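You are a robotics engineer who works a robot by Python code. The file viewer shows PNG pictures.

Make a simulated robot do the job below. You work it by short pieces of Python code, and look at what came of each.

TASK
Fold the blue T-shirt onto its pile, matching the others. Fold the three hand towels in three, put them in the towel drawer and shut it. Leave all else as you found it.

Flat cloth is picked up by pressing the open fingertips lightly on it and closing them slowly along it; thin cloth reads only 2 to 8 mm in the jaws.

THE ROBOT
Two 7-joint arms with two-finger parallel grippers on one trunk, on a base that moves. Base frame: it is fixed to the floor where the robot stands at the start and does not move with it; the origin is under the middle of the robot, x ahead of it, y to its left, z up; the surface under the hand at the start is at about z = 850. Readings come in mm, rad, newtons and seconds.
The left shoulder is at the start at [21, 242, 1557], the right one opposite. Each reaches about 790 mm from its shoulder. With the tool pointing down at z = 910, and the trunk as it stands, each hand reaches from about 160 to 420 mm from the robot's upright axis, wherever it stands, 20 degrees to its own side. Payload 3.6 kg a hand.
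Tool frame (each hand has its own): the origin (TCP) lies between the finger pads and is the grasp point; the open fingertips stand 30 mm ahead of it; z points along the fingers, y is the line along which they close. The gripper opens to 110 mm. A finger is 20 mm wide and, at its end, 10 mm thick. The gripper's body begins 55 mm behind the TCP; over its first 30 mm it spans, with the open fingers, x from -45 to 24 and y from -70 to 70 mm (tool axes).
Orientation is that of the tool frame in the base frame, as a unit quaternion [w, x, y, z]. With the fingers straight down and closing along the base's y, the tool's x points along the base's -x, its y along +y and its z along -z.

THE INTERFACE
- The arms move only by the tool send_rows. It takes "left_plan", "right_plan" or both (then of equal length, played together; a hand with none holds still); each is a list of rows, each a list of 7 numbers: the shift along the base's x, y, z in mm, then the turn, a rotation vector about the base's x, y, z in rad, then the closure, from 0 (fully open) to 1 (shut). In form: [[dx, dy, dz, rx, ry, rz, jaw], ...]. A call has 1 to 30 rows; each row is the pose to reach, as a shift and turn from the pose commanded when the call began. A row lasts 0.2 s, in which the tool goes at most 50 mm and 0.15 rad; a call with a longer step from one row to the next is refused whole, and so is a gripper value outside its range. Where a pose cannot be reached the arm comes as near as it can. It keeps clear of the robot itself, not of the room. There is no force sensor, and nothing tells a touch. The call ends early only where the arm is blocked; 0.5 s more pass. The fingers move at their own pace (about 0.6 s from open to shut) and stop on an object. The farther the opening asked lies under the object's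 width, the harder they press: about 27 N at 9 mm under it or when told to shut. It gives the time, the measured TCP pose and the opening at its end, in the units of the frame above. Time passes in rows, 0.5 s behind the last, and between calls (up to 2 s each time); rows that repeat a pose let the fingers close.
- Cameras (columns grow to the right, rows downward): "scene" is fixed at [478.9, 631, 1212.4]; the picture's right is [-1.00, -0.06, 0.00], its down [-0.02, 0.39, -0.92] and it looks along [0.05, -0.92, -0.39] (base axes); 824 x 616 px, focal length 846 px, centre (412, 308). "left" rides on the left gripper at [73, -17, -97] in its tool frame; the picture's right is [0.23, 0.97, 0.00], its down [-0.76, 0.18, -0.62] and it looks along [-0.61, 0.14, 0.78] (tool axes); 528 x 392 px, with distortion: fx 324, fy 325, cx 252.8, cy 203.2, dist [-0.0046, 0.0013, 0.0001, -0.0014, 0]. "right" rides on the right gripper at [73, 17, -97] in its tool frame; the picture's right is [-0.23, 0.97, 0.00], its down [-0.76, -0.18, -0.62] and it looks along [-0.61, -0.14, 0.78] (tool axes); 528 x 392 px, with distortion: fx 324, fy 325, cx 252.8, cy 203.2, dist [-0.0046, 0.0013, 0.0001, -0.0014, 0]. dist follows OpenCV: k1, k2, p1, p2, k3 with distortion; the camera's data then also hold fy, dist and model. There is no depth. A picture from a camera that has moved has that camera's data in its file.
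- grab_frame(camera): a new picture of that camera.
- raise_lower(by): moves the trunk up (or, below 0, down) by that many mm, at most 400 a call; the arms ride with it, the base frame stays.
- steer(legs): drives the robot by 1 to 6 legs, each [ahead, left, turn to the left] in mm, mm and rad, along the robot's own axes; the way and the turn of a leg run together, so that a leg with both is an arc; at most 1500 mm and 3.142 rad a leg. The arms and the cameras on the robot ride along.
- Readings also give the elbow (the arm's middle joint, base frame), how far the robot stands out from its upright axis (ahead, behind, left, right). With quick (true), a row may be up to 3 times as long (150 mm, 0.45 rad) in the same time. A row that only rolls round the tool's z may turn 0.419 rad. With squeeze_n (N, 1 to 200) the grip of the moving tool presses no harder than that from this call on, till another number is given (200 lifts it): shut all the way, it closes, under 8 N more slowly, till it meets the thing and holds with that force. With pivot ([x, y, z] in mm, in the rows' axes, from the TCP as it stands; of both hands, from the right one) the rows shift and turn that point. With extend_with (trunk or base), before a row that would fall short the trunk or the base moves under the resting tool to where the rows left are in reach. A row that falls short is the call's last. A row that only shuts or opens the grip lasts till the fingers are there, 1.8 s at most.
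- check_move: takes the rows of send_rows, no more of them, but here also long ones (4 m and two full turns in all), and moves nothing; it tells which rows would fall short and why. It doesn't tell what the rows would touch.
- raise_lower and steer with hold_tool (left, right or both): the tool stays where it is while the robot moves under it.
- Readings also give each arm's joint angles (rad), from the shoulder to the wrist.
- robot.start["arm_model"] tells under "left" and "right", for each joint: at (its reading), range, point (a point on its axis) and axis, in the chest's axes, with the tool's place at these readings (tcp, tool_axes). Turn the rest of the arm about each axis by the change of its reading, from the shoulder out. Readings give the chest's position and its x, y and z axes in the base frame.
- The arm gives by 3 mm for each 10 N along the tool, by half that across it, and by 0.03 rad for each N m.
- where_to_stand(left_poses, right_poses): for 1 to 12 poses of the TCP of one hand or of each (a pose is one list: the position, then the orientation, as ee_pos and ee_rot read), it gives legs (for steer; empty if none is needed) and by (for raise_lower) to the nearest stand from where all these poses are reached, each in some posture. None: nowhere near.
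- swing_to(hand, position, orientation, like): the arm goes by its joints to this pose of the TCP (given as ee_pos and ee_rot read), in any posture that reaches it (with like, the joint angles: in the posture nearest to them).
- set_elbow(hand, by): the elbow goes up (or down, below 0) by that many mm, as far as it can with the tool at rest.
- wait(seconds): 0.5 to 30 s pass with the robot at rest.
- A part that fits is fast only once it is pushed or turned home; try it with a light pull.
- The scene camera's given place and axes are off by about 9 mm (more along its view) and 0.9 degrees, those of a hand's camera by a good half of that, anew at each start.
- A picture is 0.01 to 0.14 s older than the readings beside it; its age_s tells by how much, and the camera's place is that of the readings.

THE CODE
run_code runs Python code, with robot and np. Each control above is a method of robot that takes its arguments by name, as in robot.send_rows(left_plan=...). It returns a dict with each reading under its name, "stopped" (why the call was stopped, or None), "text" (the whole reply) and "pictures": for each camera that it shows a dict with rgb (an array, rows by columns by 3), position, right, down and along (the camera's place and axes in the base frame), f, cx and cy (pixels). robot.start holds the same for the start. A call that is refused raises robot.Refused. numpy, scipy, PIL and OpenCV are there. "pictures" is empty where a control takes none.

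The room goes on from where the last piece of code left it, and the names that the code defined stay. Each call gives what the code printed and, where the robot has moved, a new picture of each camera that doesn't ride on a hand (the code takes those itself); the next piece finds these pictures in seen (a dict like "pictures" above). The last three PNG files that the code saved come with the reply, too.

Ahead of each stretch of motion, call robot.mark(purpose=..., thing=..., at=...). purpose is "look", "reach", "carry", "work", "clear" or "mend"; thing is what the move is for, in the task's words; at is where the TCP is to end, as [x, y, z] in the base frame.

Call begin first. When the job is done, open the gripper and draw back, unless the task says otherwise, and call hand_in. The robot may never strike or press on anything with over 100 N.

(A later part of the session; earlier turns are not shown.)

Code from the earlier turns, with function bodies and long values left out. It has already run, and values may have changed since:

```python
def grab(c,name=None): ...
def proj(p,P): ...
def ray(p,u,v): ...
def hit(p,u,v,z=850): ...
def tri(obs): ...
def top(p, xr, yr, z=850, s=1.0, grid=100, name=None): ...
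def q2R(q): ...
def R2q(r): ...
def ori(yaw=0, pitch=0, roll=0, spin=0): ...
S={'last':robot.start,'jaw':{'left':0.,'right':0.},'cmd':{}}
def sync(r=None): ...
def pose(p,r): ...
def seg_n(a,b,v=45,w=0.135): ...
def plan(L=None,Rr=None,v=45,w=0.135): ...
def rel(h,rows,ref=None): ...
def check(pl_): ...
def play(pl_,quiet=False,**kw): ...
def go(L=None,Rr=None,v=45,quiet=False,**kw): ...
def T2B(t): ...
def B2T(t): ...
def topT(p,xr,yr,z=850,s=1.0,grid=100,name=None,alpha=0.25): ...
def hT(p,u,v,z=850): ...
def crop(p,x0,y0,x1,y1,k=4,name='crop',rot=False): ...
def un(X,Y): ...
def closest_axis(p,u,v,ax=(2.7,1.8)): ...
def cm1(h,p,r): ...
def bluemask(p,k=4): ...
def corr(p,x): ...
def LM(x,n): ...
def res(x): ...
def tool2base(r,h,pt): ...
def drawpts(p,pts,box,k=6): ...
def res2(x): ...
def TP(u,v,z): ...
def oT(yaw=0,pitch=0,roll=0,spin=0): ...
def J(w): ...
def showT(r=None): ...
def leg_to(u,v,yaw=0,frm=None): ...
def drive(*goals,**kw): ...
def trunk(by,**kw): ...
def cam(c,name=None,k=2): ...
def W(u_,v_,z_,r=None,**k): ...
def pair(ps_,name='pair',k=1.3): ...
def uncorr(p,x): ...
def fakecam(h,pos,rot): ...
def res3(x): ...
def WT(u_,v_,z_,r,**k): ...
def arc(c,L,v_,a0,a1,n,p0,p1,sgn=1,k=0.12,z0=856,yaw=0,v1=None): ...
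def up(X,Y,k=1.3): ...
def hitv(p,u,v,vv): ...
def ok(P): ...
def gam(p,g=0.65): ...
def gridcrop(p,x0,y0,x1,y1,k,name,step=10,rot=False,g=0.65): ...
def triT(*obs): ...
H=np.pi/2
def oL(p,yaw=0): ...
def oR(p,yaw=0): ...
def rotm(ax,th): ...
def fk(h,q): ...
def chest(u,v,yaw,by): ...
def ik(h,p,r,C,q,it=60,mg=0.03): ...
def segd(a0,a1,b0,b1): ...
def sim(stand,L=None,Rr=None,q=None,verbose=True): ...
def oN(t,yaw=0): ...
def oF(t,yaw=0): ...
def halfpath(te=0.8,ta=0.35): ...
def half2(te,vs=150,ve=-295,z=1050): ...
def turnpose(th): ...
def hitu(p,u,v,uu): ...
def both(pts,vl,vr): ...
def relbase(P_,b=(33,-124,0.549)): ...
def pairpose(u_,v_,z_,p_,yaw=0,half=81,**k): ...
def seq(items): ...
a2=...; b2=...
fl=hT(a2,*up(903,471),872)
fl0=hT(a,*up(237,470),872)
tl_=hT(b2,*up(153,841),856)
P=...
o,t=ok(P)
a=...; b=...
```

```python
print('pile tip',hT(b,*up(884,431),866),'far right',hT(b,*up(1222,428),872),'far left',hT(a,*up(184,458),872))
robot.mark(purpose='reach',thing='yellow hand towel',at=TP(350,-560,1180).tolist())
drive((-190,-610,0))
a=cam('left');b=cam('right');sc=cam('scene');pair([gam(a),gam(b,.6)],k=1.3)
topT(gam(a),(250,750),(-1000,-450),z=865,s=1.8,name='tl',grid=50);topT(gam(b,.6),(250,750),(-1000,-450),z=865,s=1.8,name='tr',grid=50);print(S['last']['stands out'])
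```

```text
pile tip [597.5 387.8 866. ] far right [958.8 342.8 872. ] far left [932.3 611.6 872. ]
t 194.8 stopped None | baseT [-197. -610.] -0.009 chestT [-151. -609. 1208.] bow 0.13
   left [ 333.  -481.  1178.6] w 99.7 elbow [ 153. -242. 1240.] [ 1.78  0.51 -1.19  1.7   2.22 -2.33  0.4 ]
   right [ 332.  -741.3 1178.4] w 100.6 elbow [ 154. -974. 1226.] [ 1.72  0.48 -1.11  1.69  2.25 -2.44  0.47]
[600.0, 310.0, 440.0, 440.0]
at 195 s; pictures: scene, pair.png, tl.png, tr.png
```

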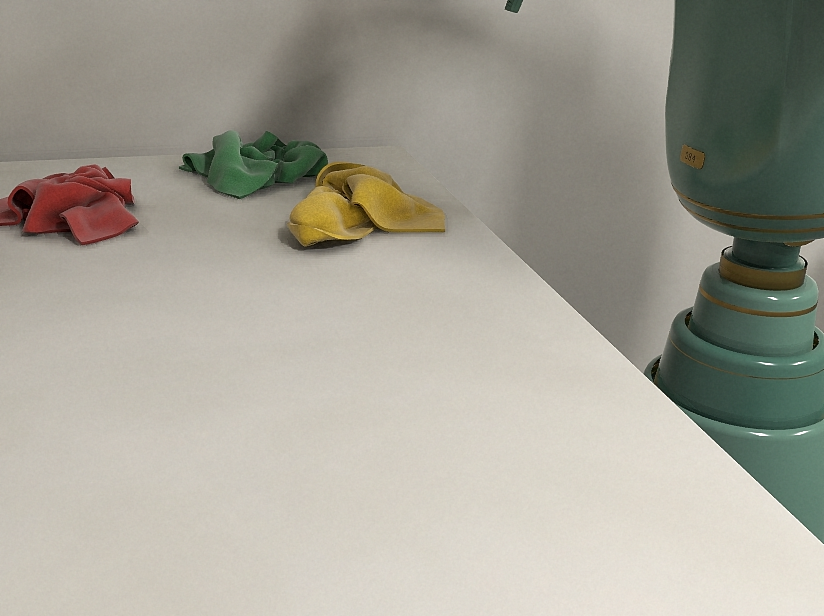

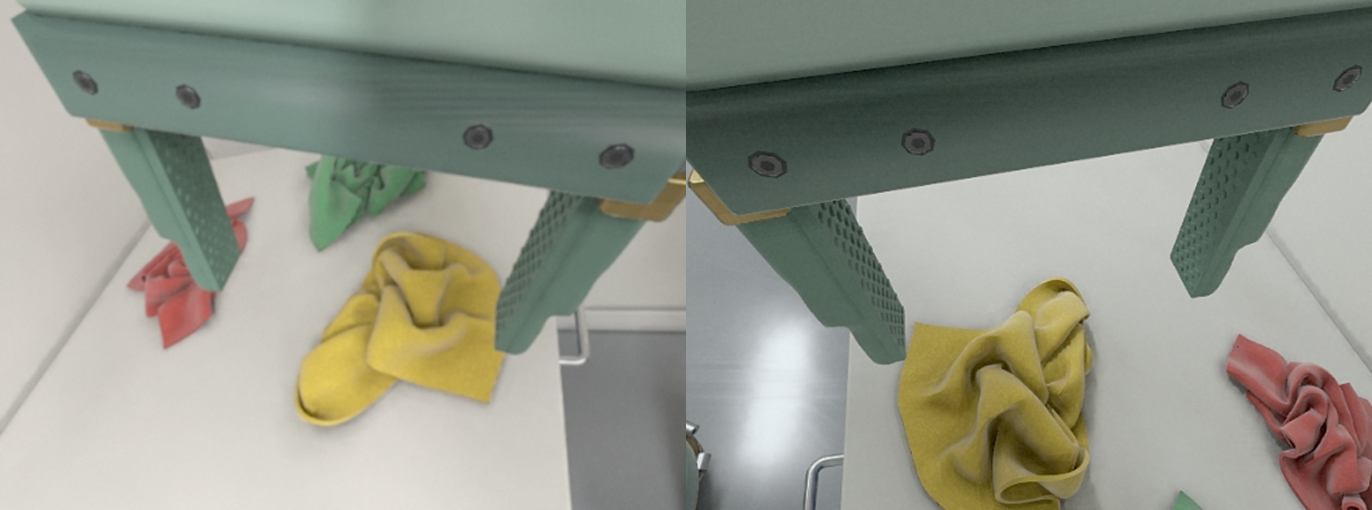

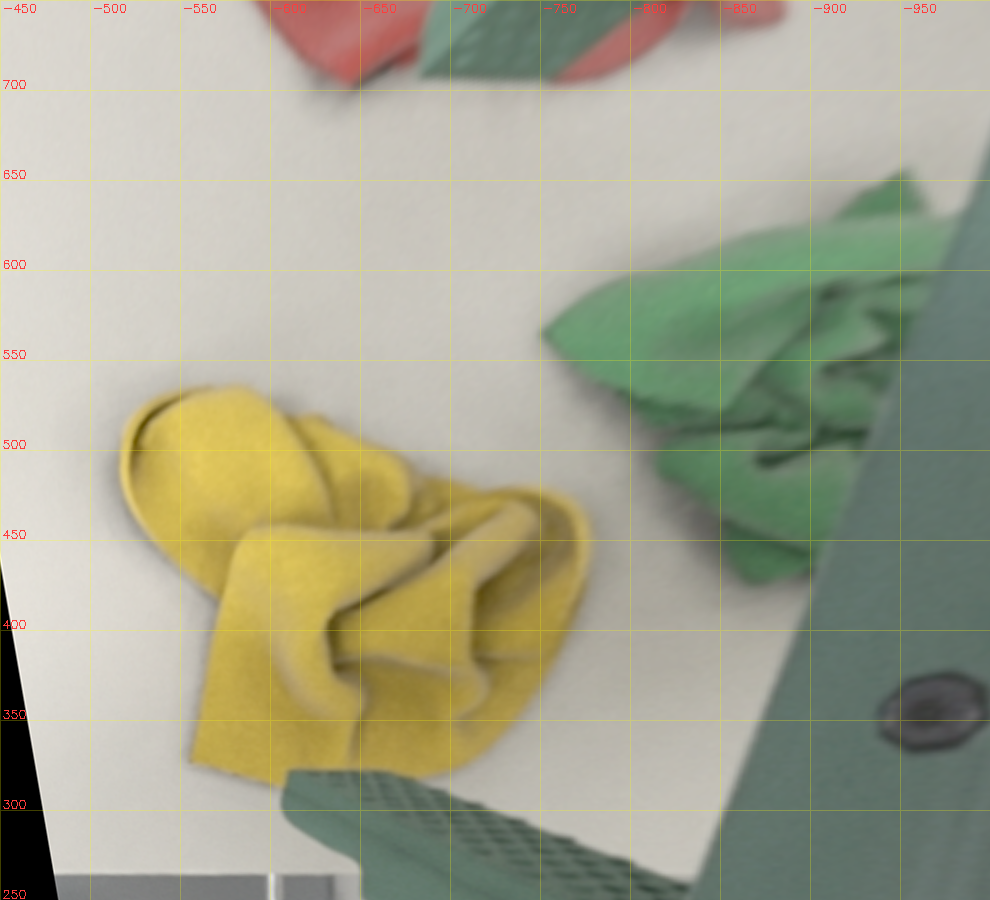

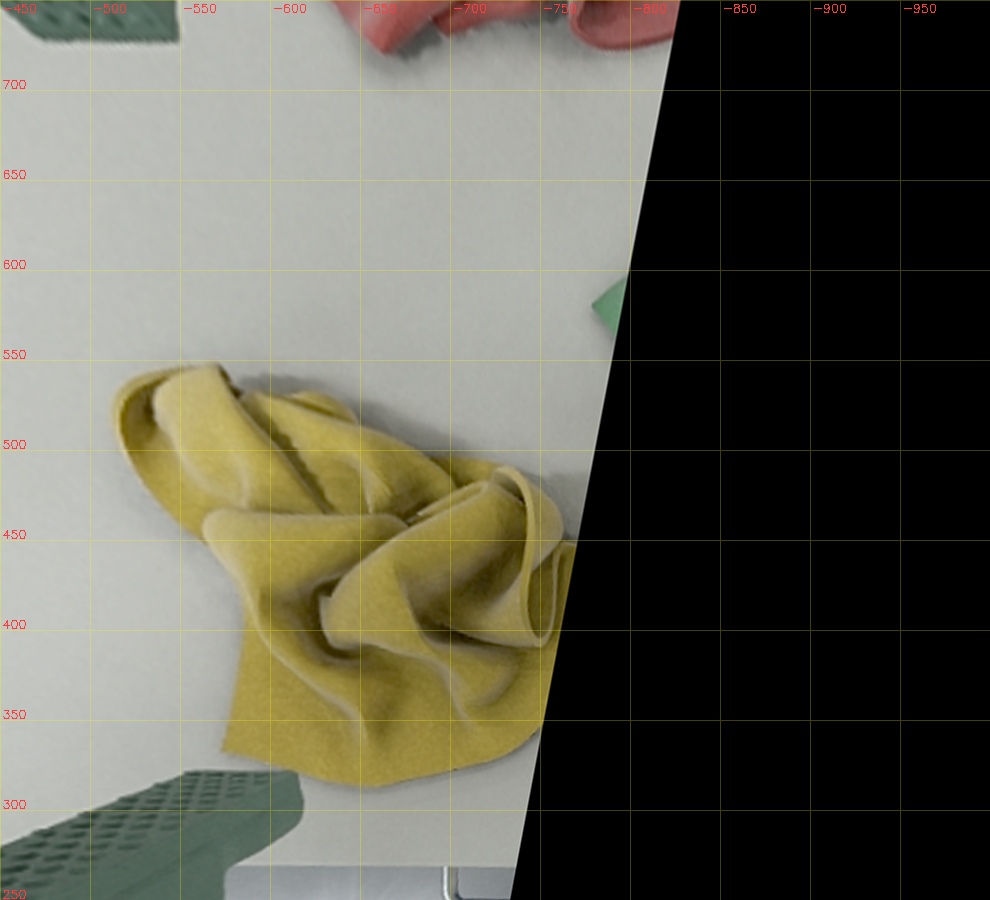

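```python
gridcrop(b,195,0,385,190,5.5,'crop',rot=True,step=20,g=.55);gridcrop(a,130,50,320,230,5.5,'crop2',rot=True,step=20,g=.8);gridcrop(sc,270,140,460,260,6,'crop3',step=20)
print('corner',triT((a,*up(491,403)),(b,*up(915,323)),(sc,444,231)))
print('handle',triT((a,*up(581,357)),(b,*up(812,465))))
```

```text
corner (array([ 333., -564.,  848.]), [[5.1, 2.6], [1.5, 0.2], [3.2, 1.2]])
handle (array([ 237., -667.,  743.]), [[0.2, 0.0], [0.3, -0.0]])
at 195 s; pictures: crop.png, crop2.png, crop3.png
```

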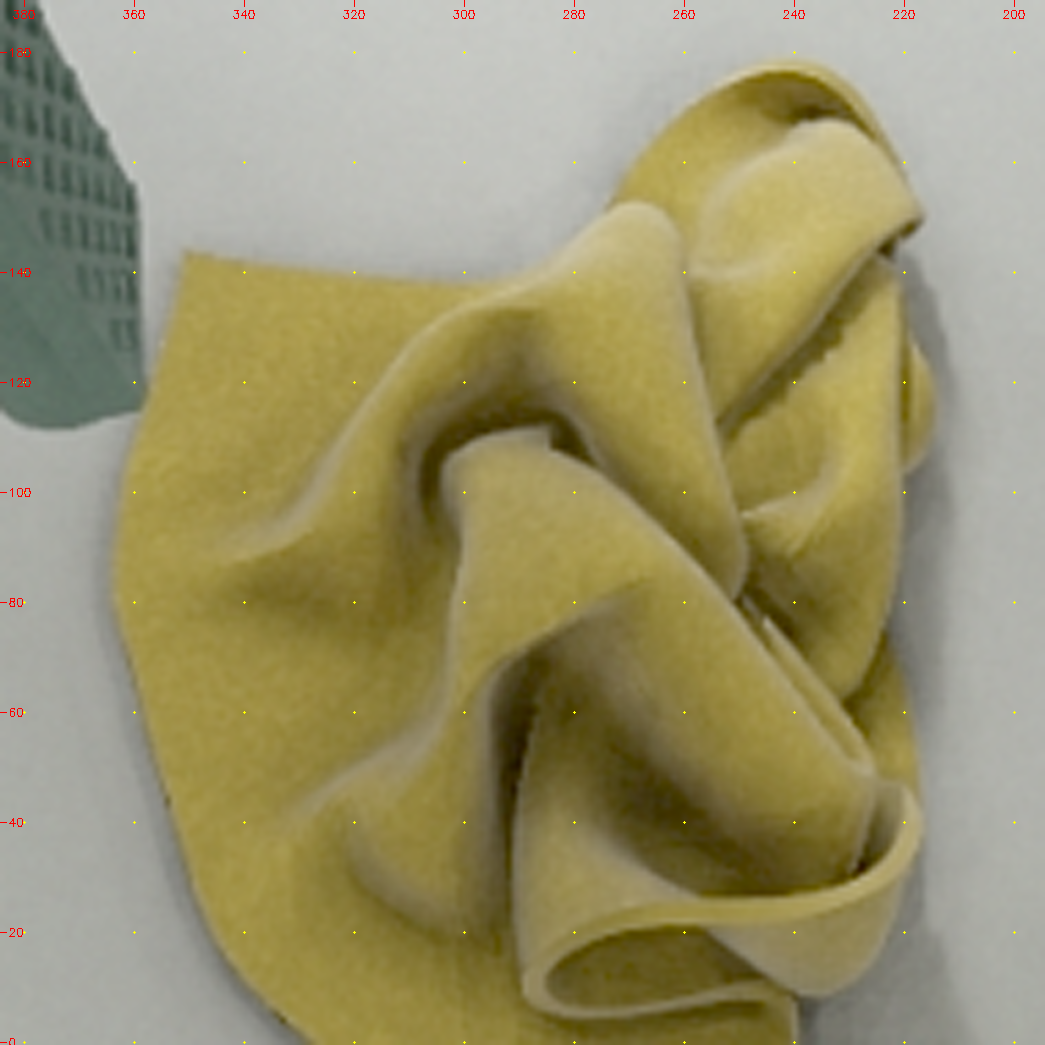

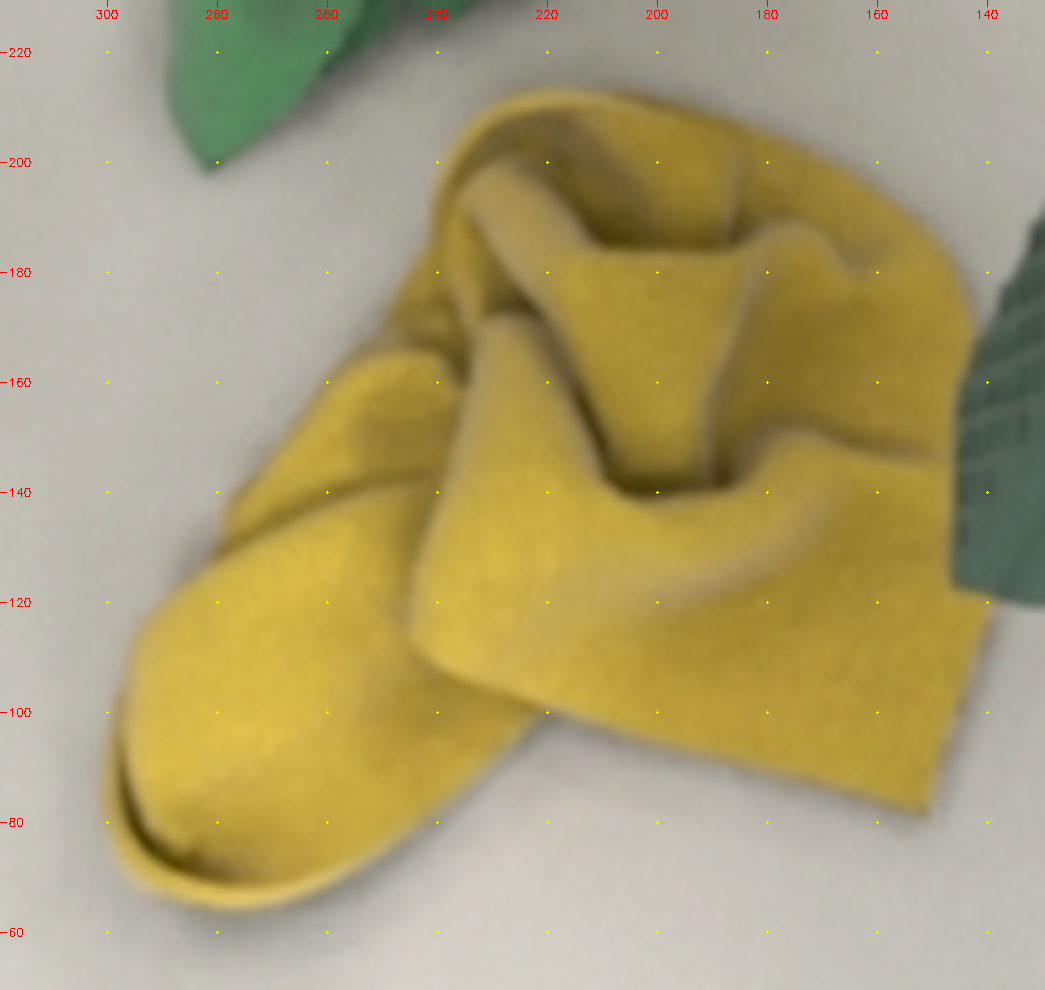

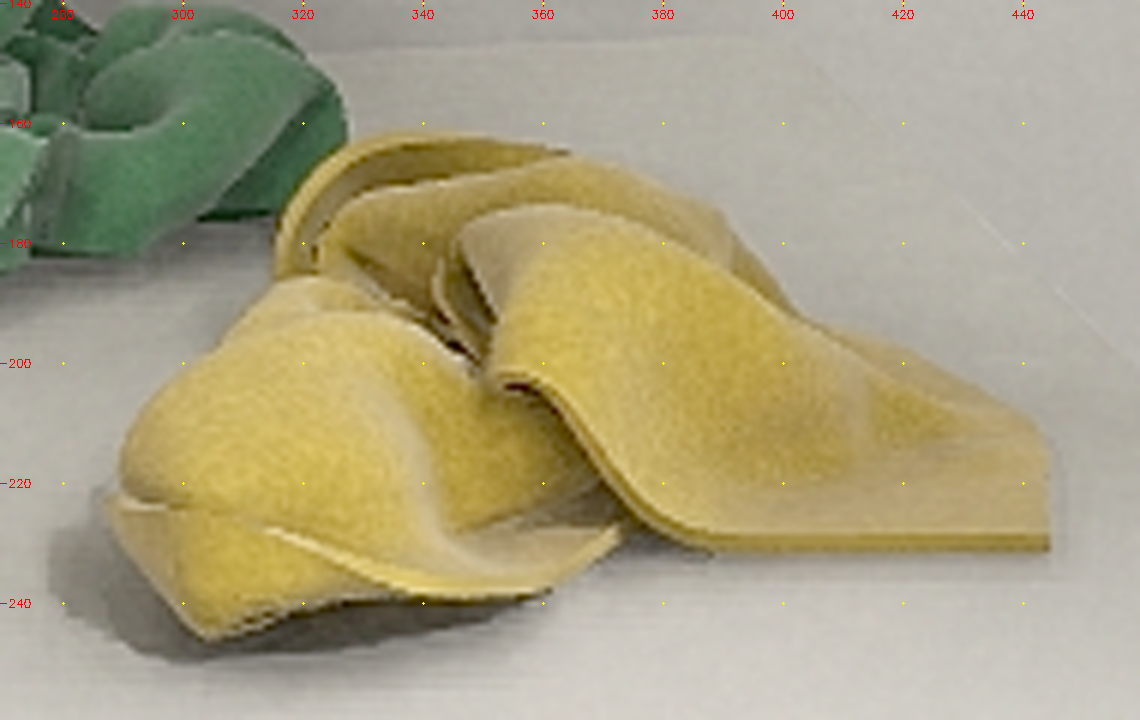

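```python
P=plan([WT(300,-330,1130,oL(0.6),j=J(70))],[WT(352,-586,900,oT(0,0,0,0.72),j=J(36))]);o,t=ok(P);print(t)
if o:
    robot.mark(purpose='reach',thing='yellow hand towel: a corner',at=TP(353,-585,880).tolist())
    play(P)
    b=cam('right','right');topT(gam(b,.6),(290,450),(-660,-500),z=854,s=4,name='tr',grid=20)
```

```text
every row is in reach
t 196.6 stopped None | baseT [-197. -610.] -0.009 chestT [-152. -610. 1208.] bow 0.13
   left [ 282.2 -330.2 1155.3] w 69.8 elbow [  43. -108. 1184.] [ 1.47  1.06 -0.9   2.2   1.95 -2.13  0.15]
   right [ 350.4 -585.9  929.9] w 35.6 elbow [ 164. -807. 1117.] [ 1.39 -0.06 -1.29  0.97  1.8  -1.99  0.9 ]
at 197 s; pictures: scene, right.png, tr.png
```

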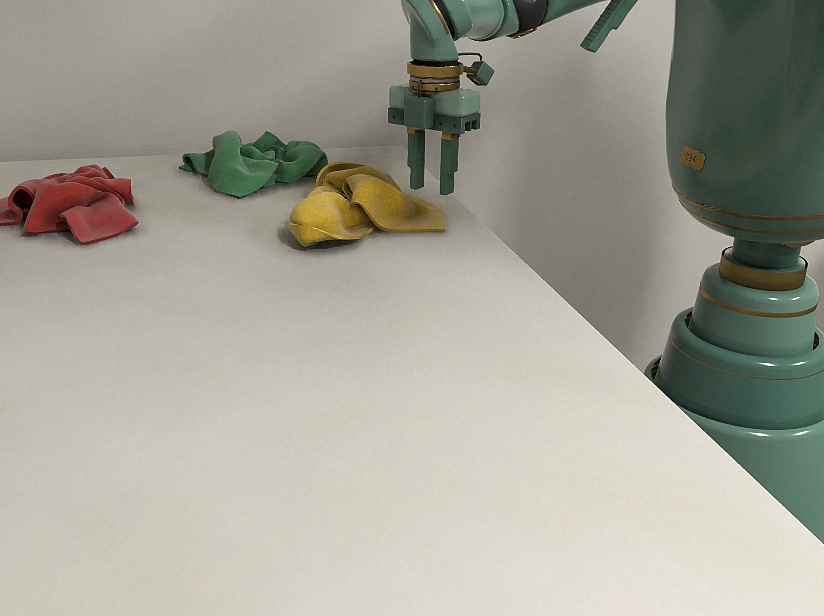

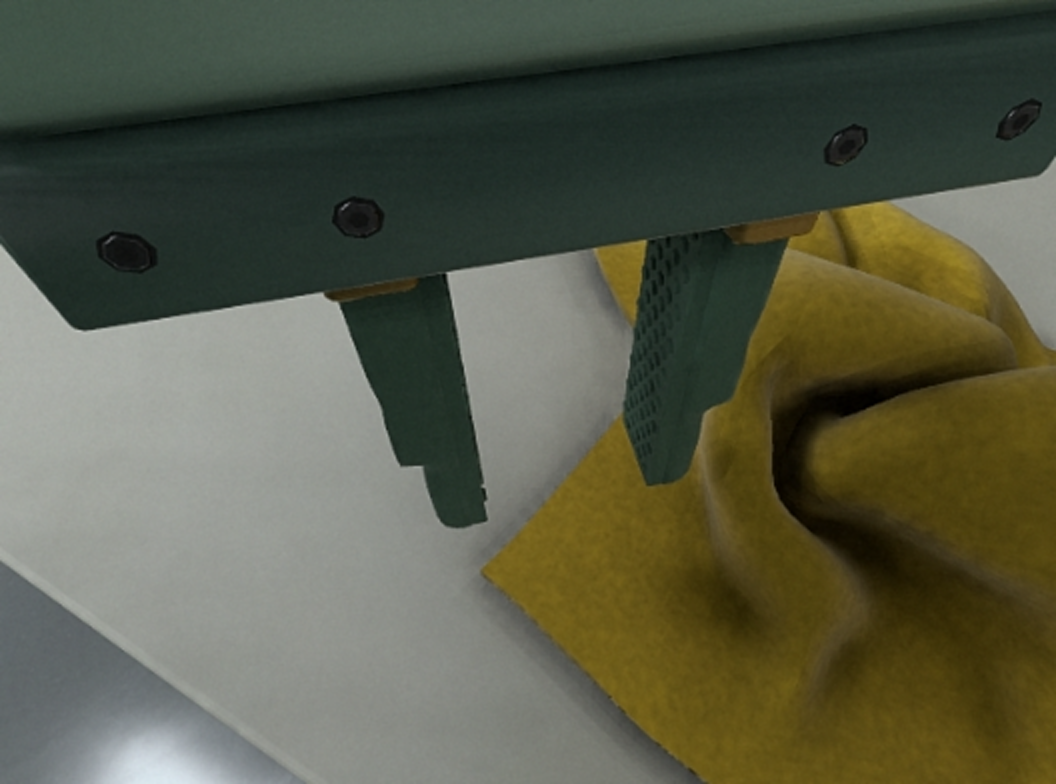

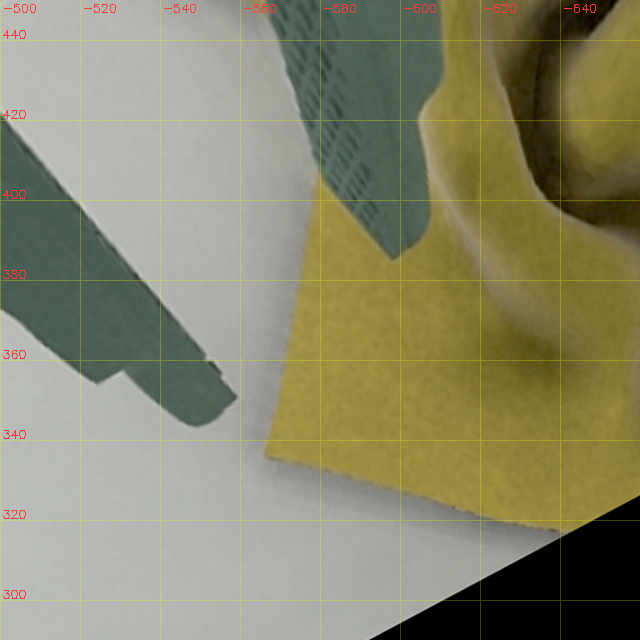

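```python
def corner_pinch(h,tip,ang,spin,op=36,z=849,lift=40,pitch=0,heading=0):
    d=np.array([np.cos(ang),np.sin(ang)]);c0=np.array(tip)+d*(10+op/2);c1=c0+d*(op/2-7)
    r=oT(heading,pitch,0,spin-heading)
    return [WT(*c0,z+22,r,j=J(op),v=30),WT(*c0,z,r,v=12),WT(*c1,z,r,j=1,n=7),dict(n=1),WT(*(c1+d*5),z+lift,r,v=16)]
P=plan(None,corner_pinch('right',(336,-566),-1.012,0.56));o,t=ok(P);print(t)
if o:
    play(P);b=cam('right','right')
```

```text
every row is in reach
t 200.0 stopped None | baseT [-197. -610.] -0.009 chestT [-151. -610. 1208.] bow 0.13
   left [ 282.7 -330.3 1155.2] w 69.8 elbow [  43. -108. 1184.] [ 1.47  1.06 -0.9   2.19  1.95 -2.13  0.15]
   right [ 358.3 -603.6  918.6] w 6.3 elbow [ 163. -819. 1111.] [ 1.37 -0.02 -1.29  0.97  1.77 -1.96  1.01]
at 200 s; pictures: scene, right.png
```

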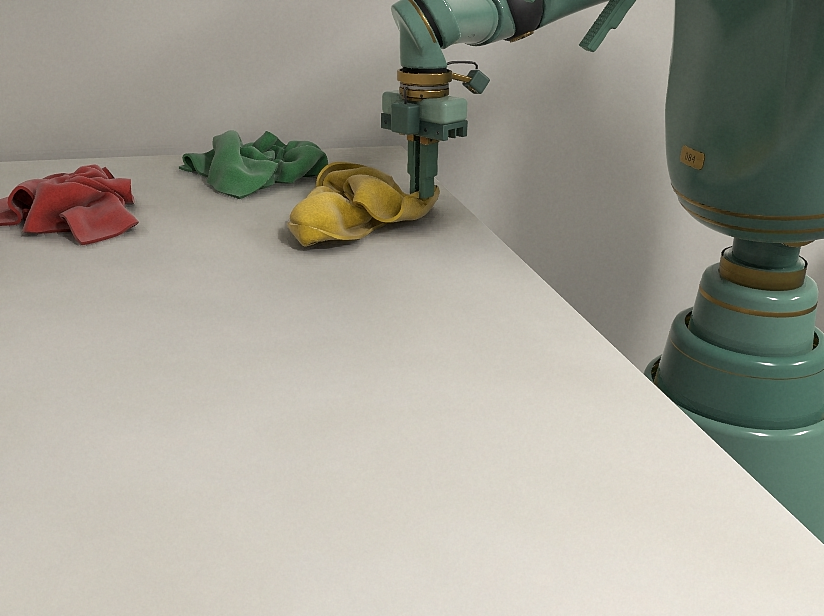

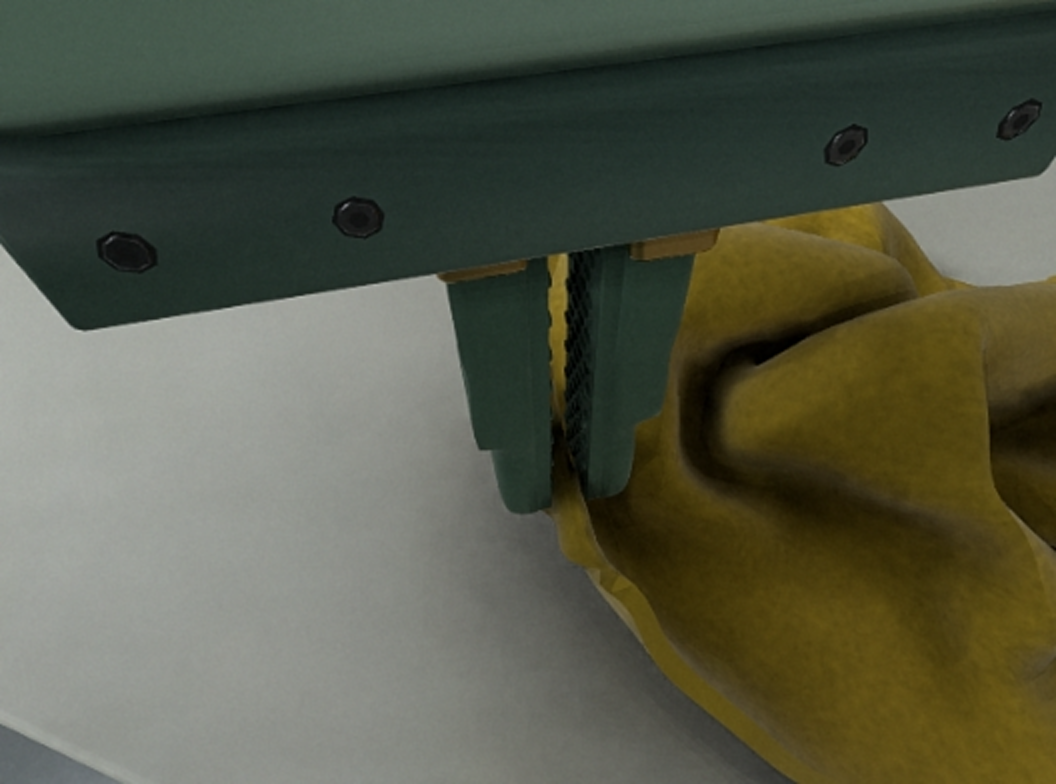

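```python
P=plan(None,[WT(385,-630,1100,oT(0,0.3,0,1.0)),WT(400,-650,1300,oR(0.8)),WT(400,-660,1440,oR(1.05),v=35)]);o,t=ok(P);print(t)
if o:
    robot.mark(purpose='work',thing='yellow hand towel: let it hang open',at=P['right'][-1][0].tolist())
    play(P);a=cam('left','left');sc=cam('scene');gridcrop(sc,250,0,500,280,3.5,'crop',step=20)
```

```text
every row is in reach
t 203.9 stopped None | baseT [-197. -610.] -0.009 chestT [-151. -610. 1208.] bow 0.13
   left [ 282.8 -330.3 1155.3] w 69.8 elbow [  44. -109. 1182.] [ 1.46  1.05 -0.89  2.19  1.95 -2.14  0.15]
   right [ 373.1 -660.4 1455.3] w 6.1 elbow [ 146. -856. 1346.] [ 2.11  0.09 -0.9   1.25  1.58 -2.28  0.08]
at 204 s; pictures: scene, left.png, crop.png
```

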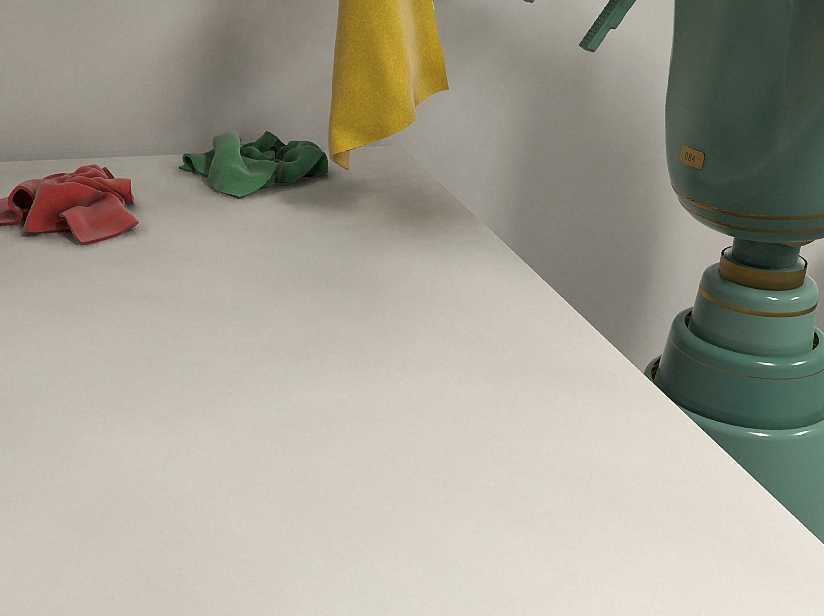

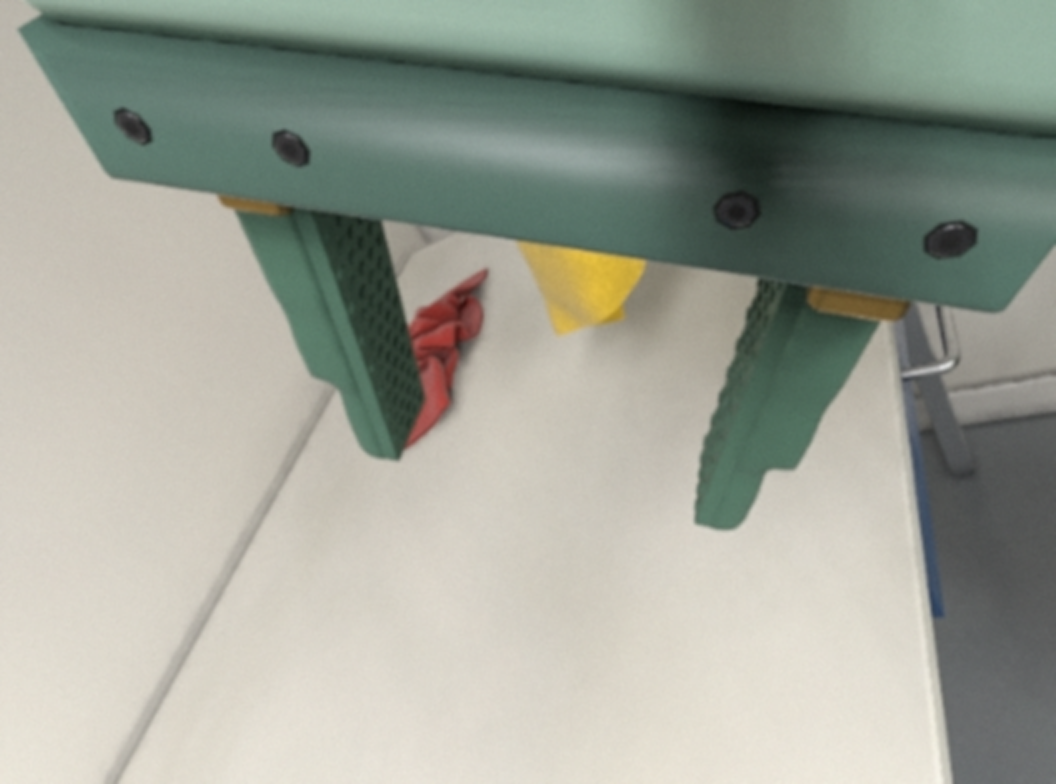

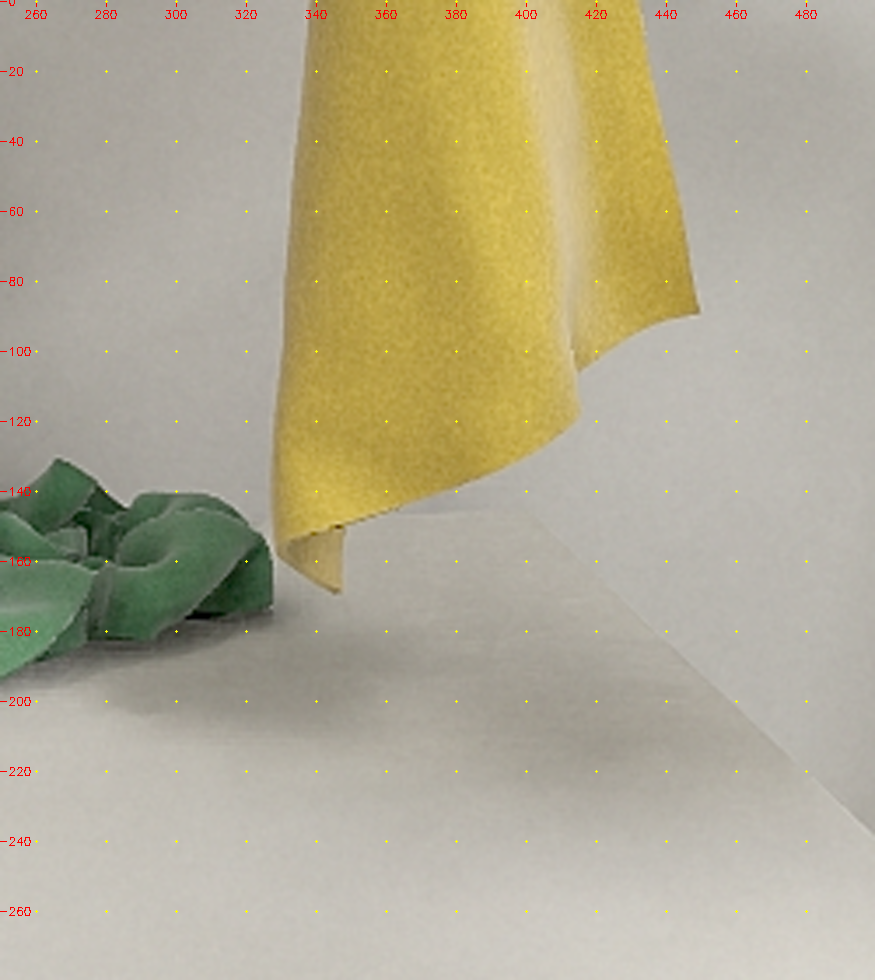

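```python
b=cam('right','right');print([hitv(sc,347,169,v_) for v_ in(-650,-700)],[hitv(sc,449,89,v_) for v_ in(-650,-700,-750)],triT((sc,347,169),(a,*un(622,318))))
```

```text
[array([ 450., -650.,  919.]), array([ 442., -700.,  905.])] [array([ 309., -650., 1020.]), array([ 294., -700., 1011.]), array([ 279., -750., 1003.])] (array([ 451., -630.,  920.]), [[2.3, 3.0], [2.4, 1.8]])
at 206 s; pictures: right.png
```

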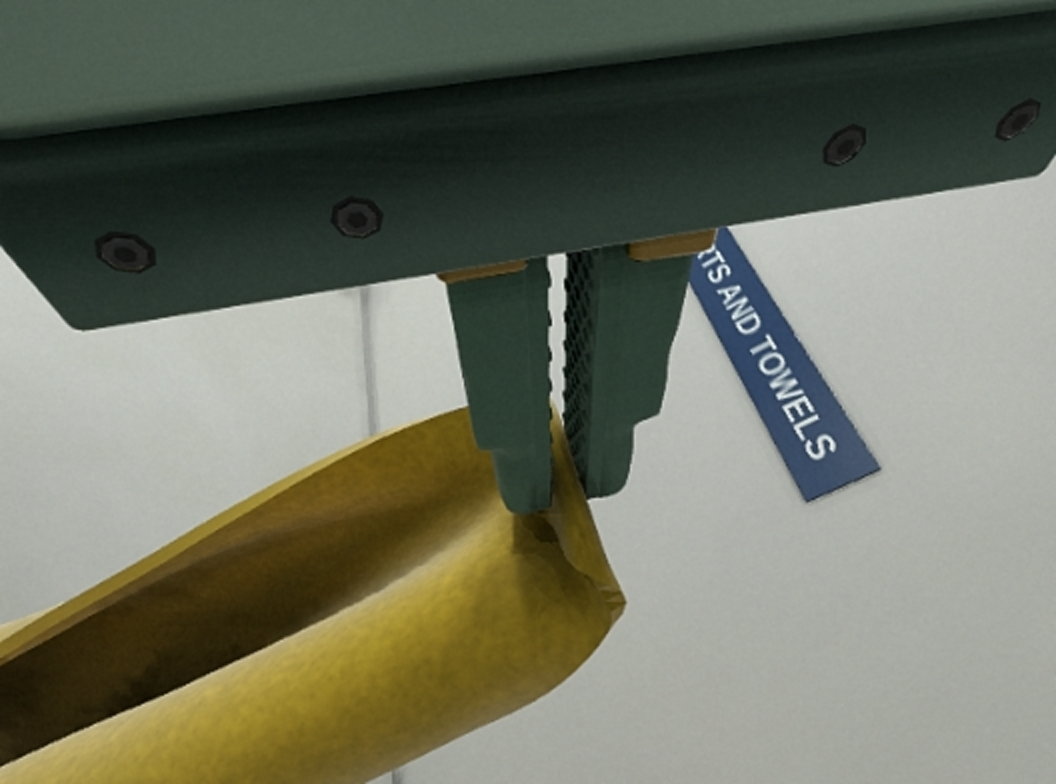

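```python
robot.mark(purpose='carry',thing='yellow hand towel to the free table',at=TP(410,-20,1410).tolist())
drive((-150,100,0))
P=plan([WT(260,200,1110,oT(-0.75,1.45),j=J(60))],[WT(430,-20,1395,oR(0.95))],v=35);o,t=ok(P);print(t)
if o:
    robot.mark(purpose='reach',thing='yellow hand towel: the second corner',at=P['left'][-1][0].tolist())
    play(P);a=cam('left','left');sc=cam('scene')
```

```text
t 211.2 stopped None | baseT [-155.   97.] 0.001 chestT [-107.   99. 1208.] bow 0.13
   left [ 325.7  382.2 1155.1] w 69.8 elbow [  84.  601. 1182.] [ 1.46  1.05 -0.89  2.19  1.95 -2.14  0.15]
   right [ 419.1   53.1 1454.9] w 6.1 elbow [ 193. -145. 1346.] [ 2.11  0.08 -0.9   1.25  1.58 -2.28  0.08]
left hand would fall short: row 8, 9, 10, 11, 12 (row 8: joint 4 at its end (1 is at the shoulder); short by 12.0 mm and 0.087 rad; the last pose is in reach with the trunk moved by 100.0 mm; with extend_with the robot looks for a place from which the rows are in reach)
at 211 s; pictures: scene
```

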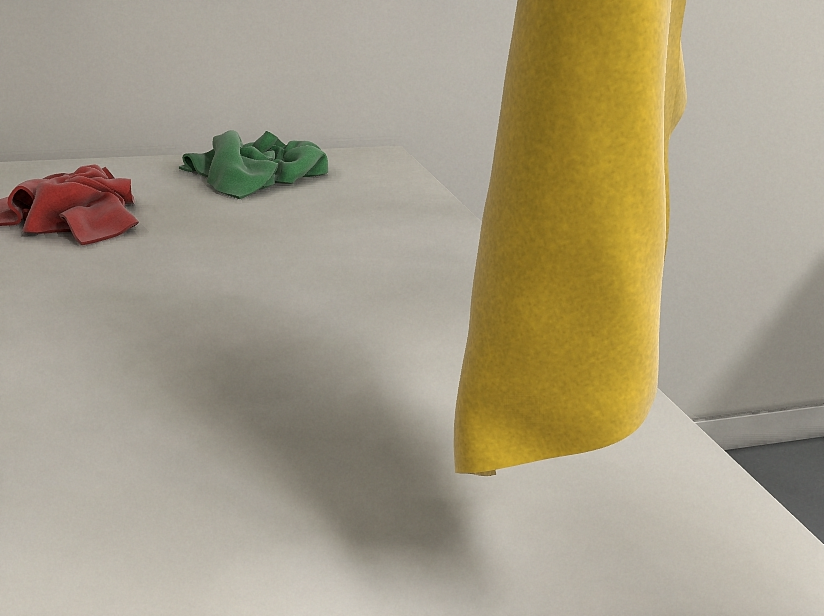

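```python
P=plan([WT(305,190,1100,oT(-0.75,1.45),j=J(60))],[WT(490,-30,1395,oR(0.95))],v=35);o,t=ok(P);print(t)
if o:
    robot.mark(purpose='reach',thing='yellow hand towel: the second corner',at=P['left'][-1][0].tolist())
    play(P);a=cam('left','left');sc=cam('scene')
```

```text
every row is in reach
t 216.5 stopped None | baseT [-155.   97.] 0.001 chestT [-107.   99. 1208.] bow 0.13
   left [ 282.6  210.1 1103.4] w 59.9 elbow [ -0. 547. 987.] [ 0.4   0.76 -0.45  2.5   0.76 -0.86  0.62]
   right [ 465.1  -30.7 1412.6] w 6.1 elbow [ 203. -197. 1311.] [ 1.99  0.24 -0.86  1.25  1.57 -2.21 -0.1 ]
at 217 s; pictures: scene, left.png
```

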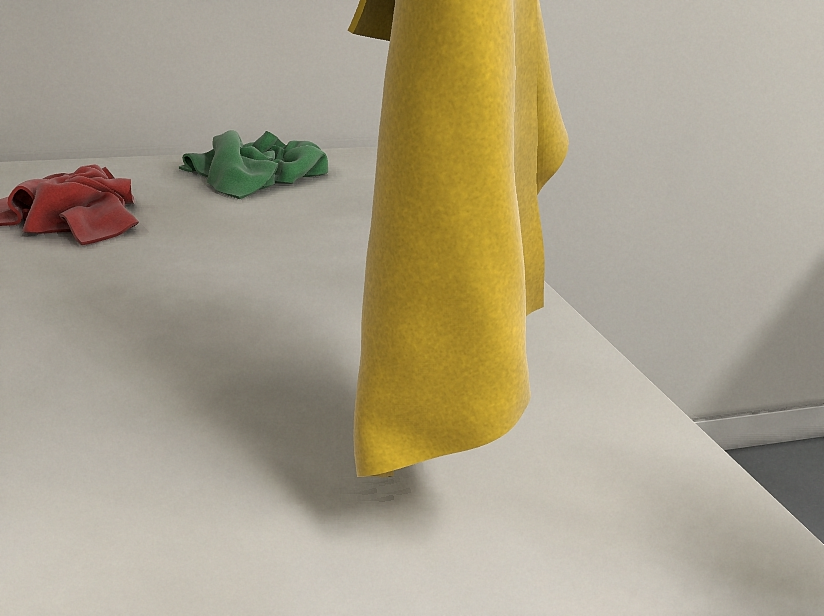

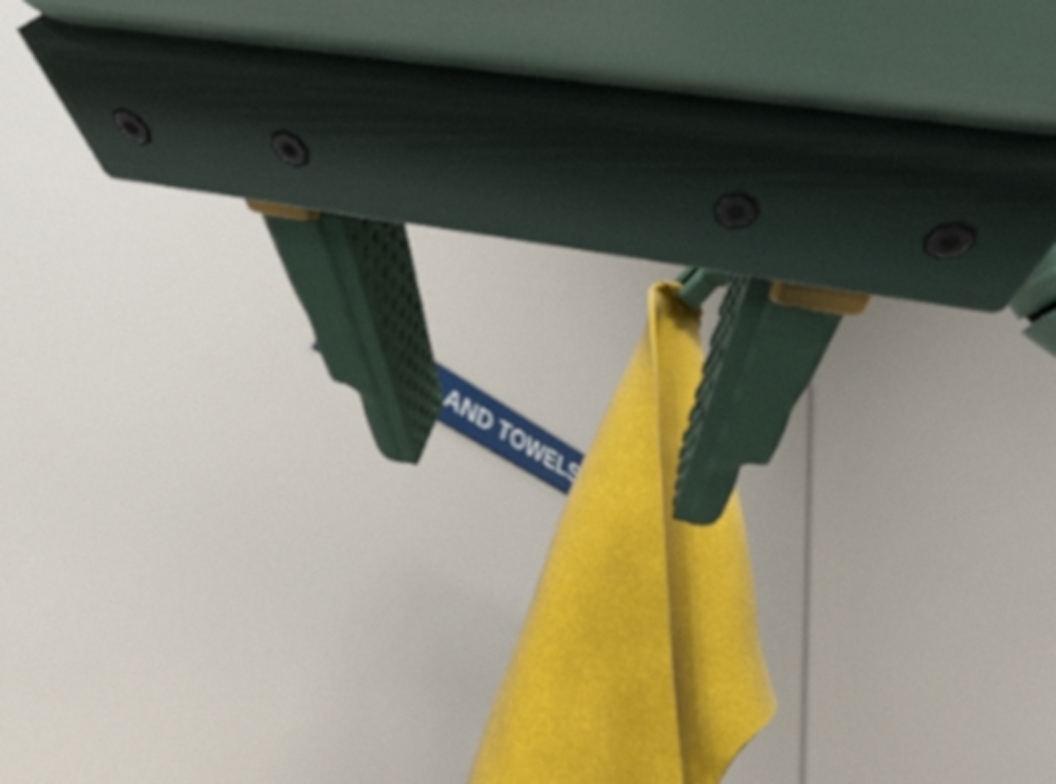

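```python
def oRi(p,dl=0.4,yaw=0,roll=0): return oT(yaw,p,roll,-H+dl)
def oLi(p,dl=0.4,yaw=0,roll=0): return oT(yaw,p,roll,H-dl)
for dl in (0.2,0.4,0.6):
  for roll in (0,0.4):
    spin=[WT(490,-30,1395,oT(0,0.95,0,s)) for s in (1.0,0.3,-0.4)]+[WT(490,-30,1395,oRi(0.95,dl,0,roll))]
    q,e=sim((-155,97,0,-350),None,spin,None,False);s='%.0f %.2f |'%(e,q['right'][6])
    for w in [WT(660,-40,1330,oRi(1.0,dl,0,roll)),WT(480,-40,1150,oRi(0.5,dl,0,roll)),WT(310,-40,1010,oRi(-0.3,dl,0,roll)),WT(470,-40,865,oRi(-0.7,dl,0,roll))]:
        q,e=sim((-40,100,0,-350),None,[w],q,False);s+=' %.0f %.2f'%(e,q['right'][6])
    print(dl,roll,s,ok(plan(None,spin))[1][:80])
```

```text
0.2 0 0 2.84 | 0 2.66 1 2.82 0 2.84 17 2.82 every row is in reach
0.2 0.4 0 2.53 | 0 2.30 0 2.91 0 2.89 0 2.64 every row is in reach
0.4 0 0 2.64 | 0 2.46 0 2.90 0 2.82 17 2.56 every row is in reach
0.4 0.4 0 2.33 | 0 2.10 0 2.80 0 2.81 0 2.42 every row is in reach
0.6 0 0 2.44 | 0 2.26 0 2.90 0 2.83 15 2.33 every row is in reach
0.6 0.4 0 2.13 | 0 1.90 0 2.67 0 2.80 0 2.24 every row is in reach
at 219 s; pictures: scene
```

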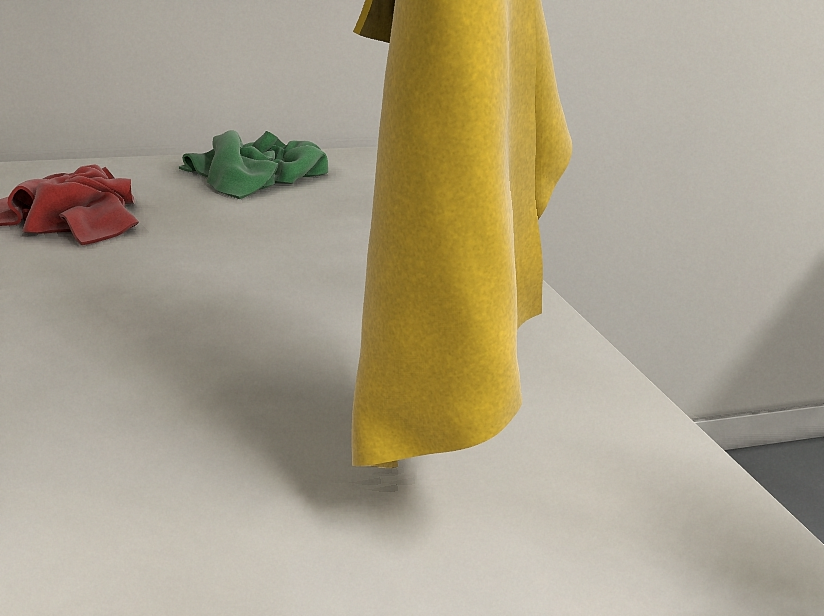

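```python
spin=[WT(490,-30,1395,oT(0,0.85,0,s)) for s in (0.7,-0.3)]+[WT(490,-30,1390,oRi(0.85,0.3,0,0.3)),dict(n=3)]
P=plan(None,spin,w=0.14);o,t=ok(P);print(t)
if o:
    robot.mark(purpose='work',thing='yellow hand towel: turn its second corner to the left hand',at=P['right'][-1][0].tolist())
    play(P);a=cam('left','left');sc=cam('scene');b=cam('right','right')
```

```text
every row is in reach
t 226.4 stopped None | baseT [-155.   97.] 0.001 chestT [-106.   99. 1207.] bow 0.131
   left [ 282.8  210.  1103.4] w 59.9 elbow [  1. 547. 986.] [ 0.41  0.76 -0.45  2.5   0.77 -0.87  0.62]
   right [ 468.4  -40.1 1408.7] w 6.1 elbow [ 199. -223. 1306.] [ 1.97  0.33 -0.79  1.18  1.76 -2.02  2.52]
at 227 s; pictures: scene, left.png, right.png
```

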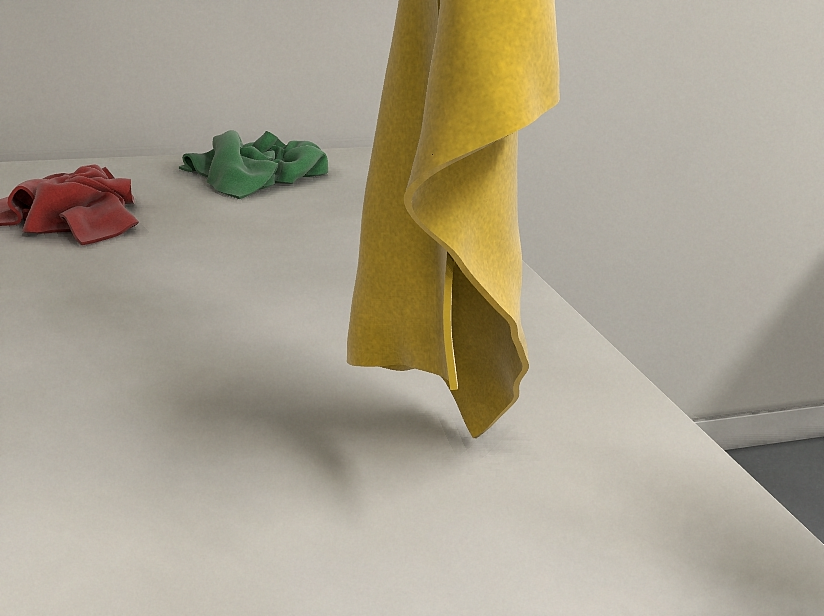

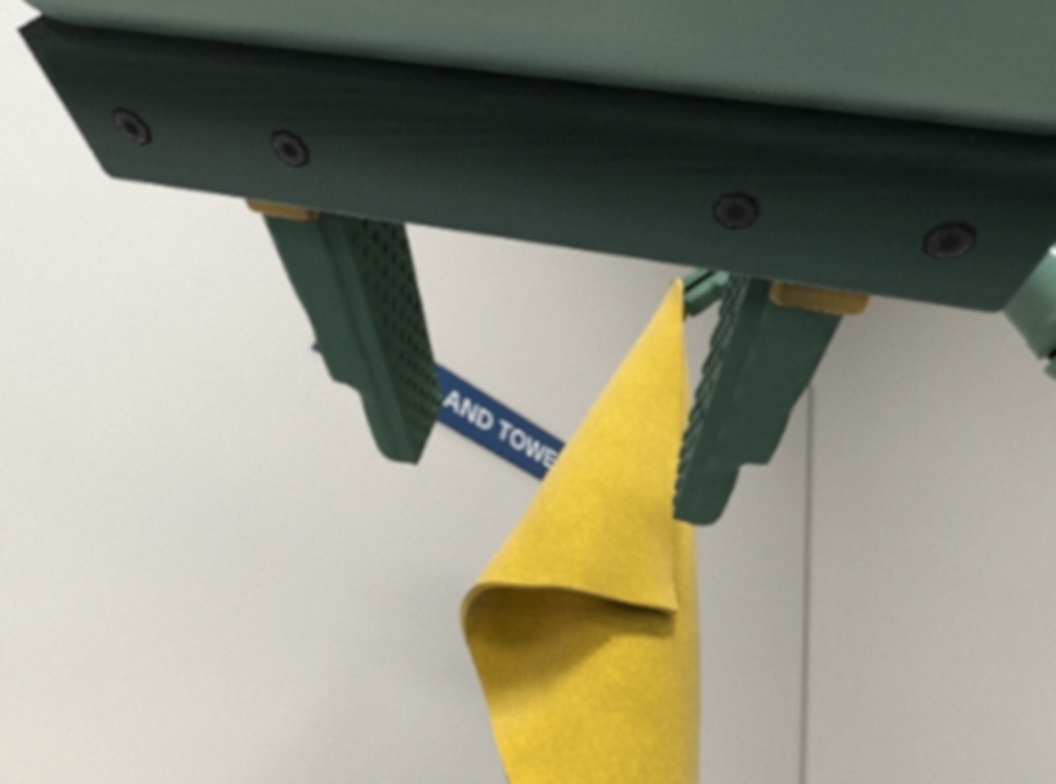

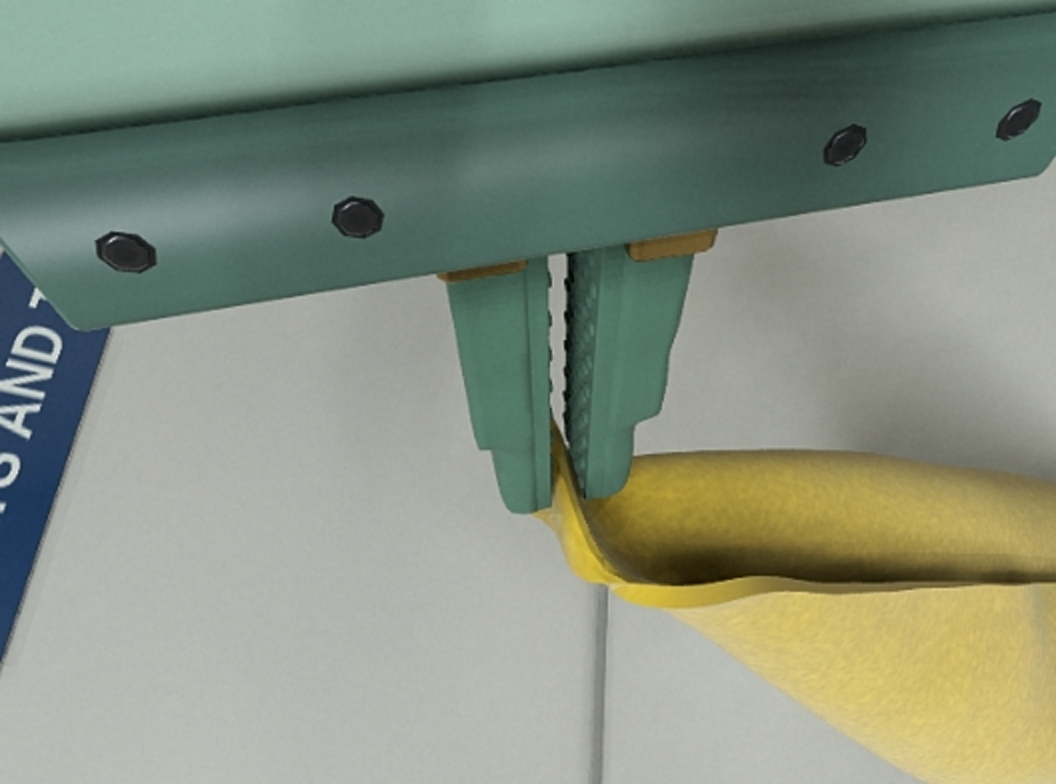

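```python
a=cam('left','a.png'); sc=cam('scene','sc.png'); b=cam('right','b.png')
print(S['last']['text'] if isinstance(S['last'],dict) and 'text' in S['last'] else S['last'])
```

```text
time: 226.4
left_ee_pos: [208.1, 284.2, 1103.4]
left_ee_rot: [0.647, 0.167, 0.729, -0.148]
left_gripper_width: 59.9
left_joint angles: [0.407, 0.763, -0.449, 2.503, 0.766, -0.866, 0.625]
left_elbow: [-160.9, 523.1, 985.8]
right_ee_pos: [459.3, 100.1, 1408.7]
right_ee_rot: [0.19, 0.365, 0.826, 0.386]
right_gripper_width: 6.1
right_joint angles: [1.974, 0.332, -0.789, 1.178, 1.765, -2.018, 2.52]
right_elbow: [256.0, -154.7, 1306.0]
right joints allow a turn about the tool's z of: [0.524, -5.411]
trunk travel left (down, up): [-321.0, 442.0]
robot x, y, heading: [-176.4, 46.8, 0.301]
stands out: [650.0, 300.0, 520.0, 400.0]
chest position: [-130.7, 63.2, 1206.6]
chest axes: [[0.9464, 0.2955, -0.1308], [-0.298, 0.9546, -0.0001], [0.1248, 0.039, 0.9914]]
at 228 s; pictures: a.png.png, sc.png.png, b.png.png
```

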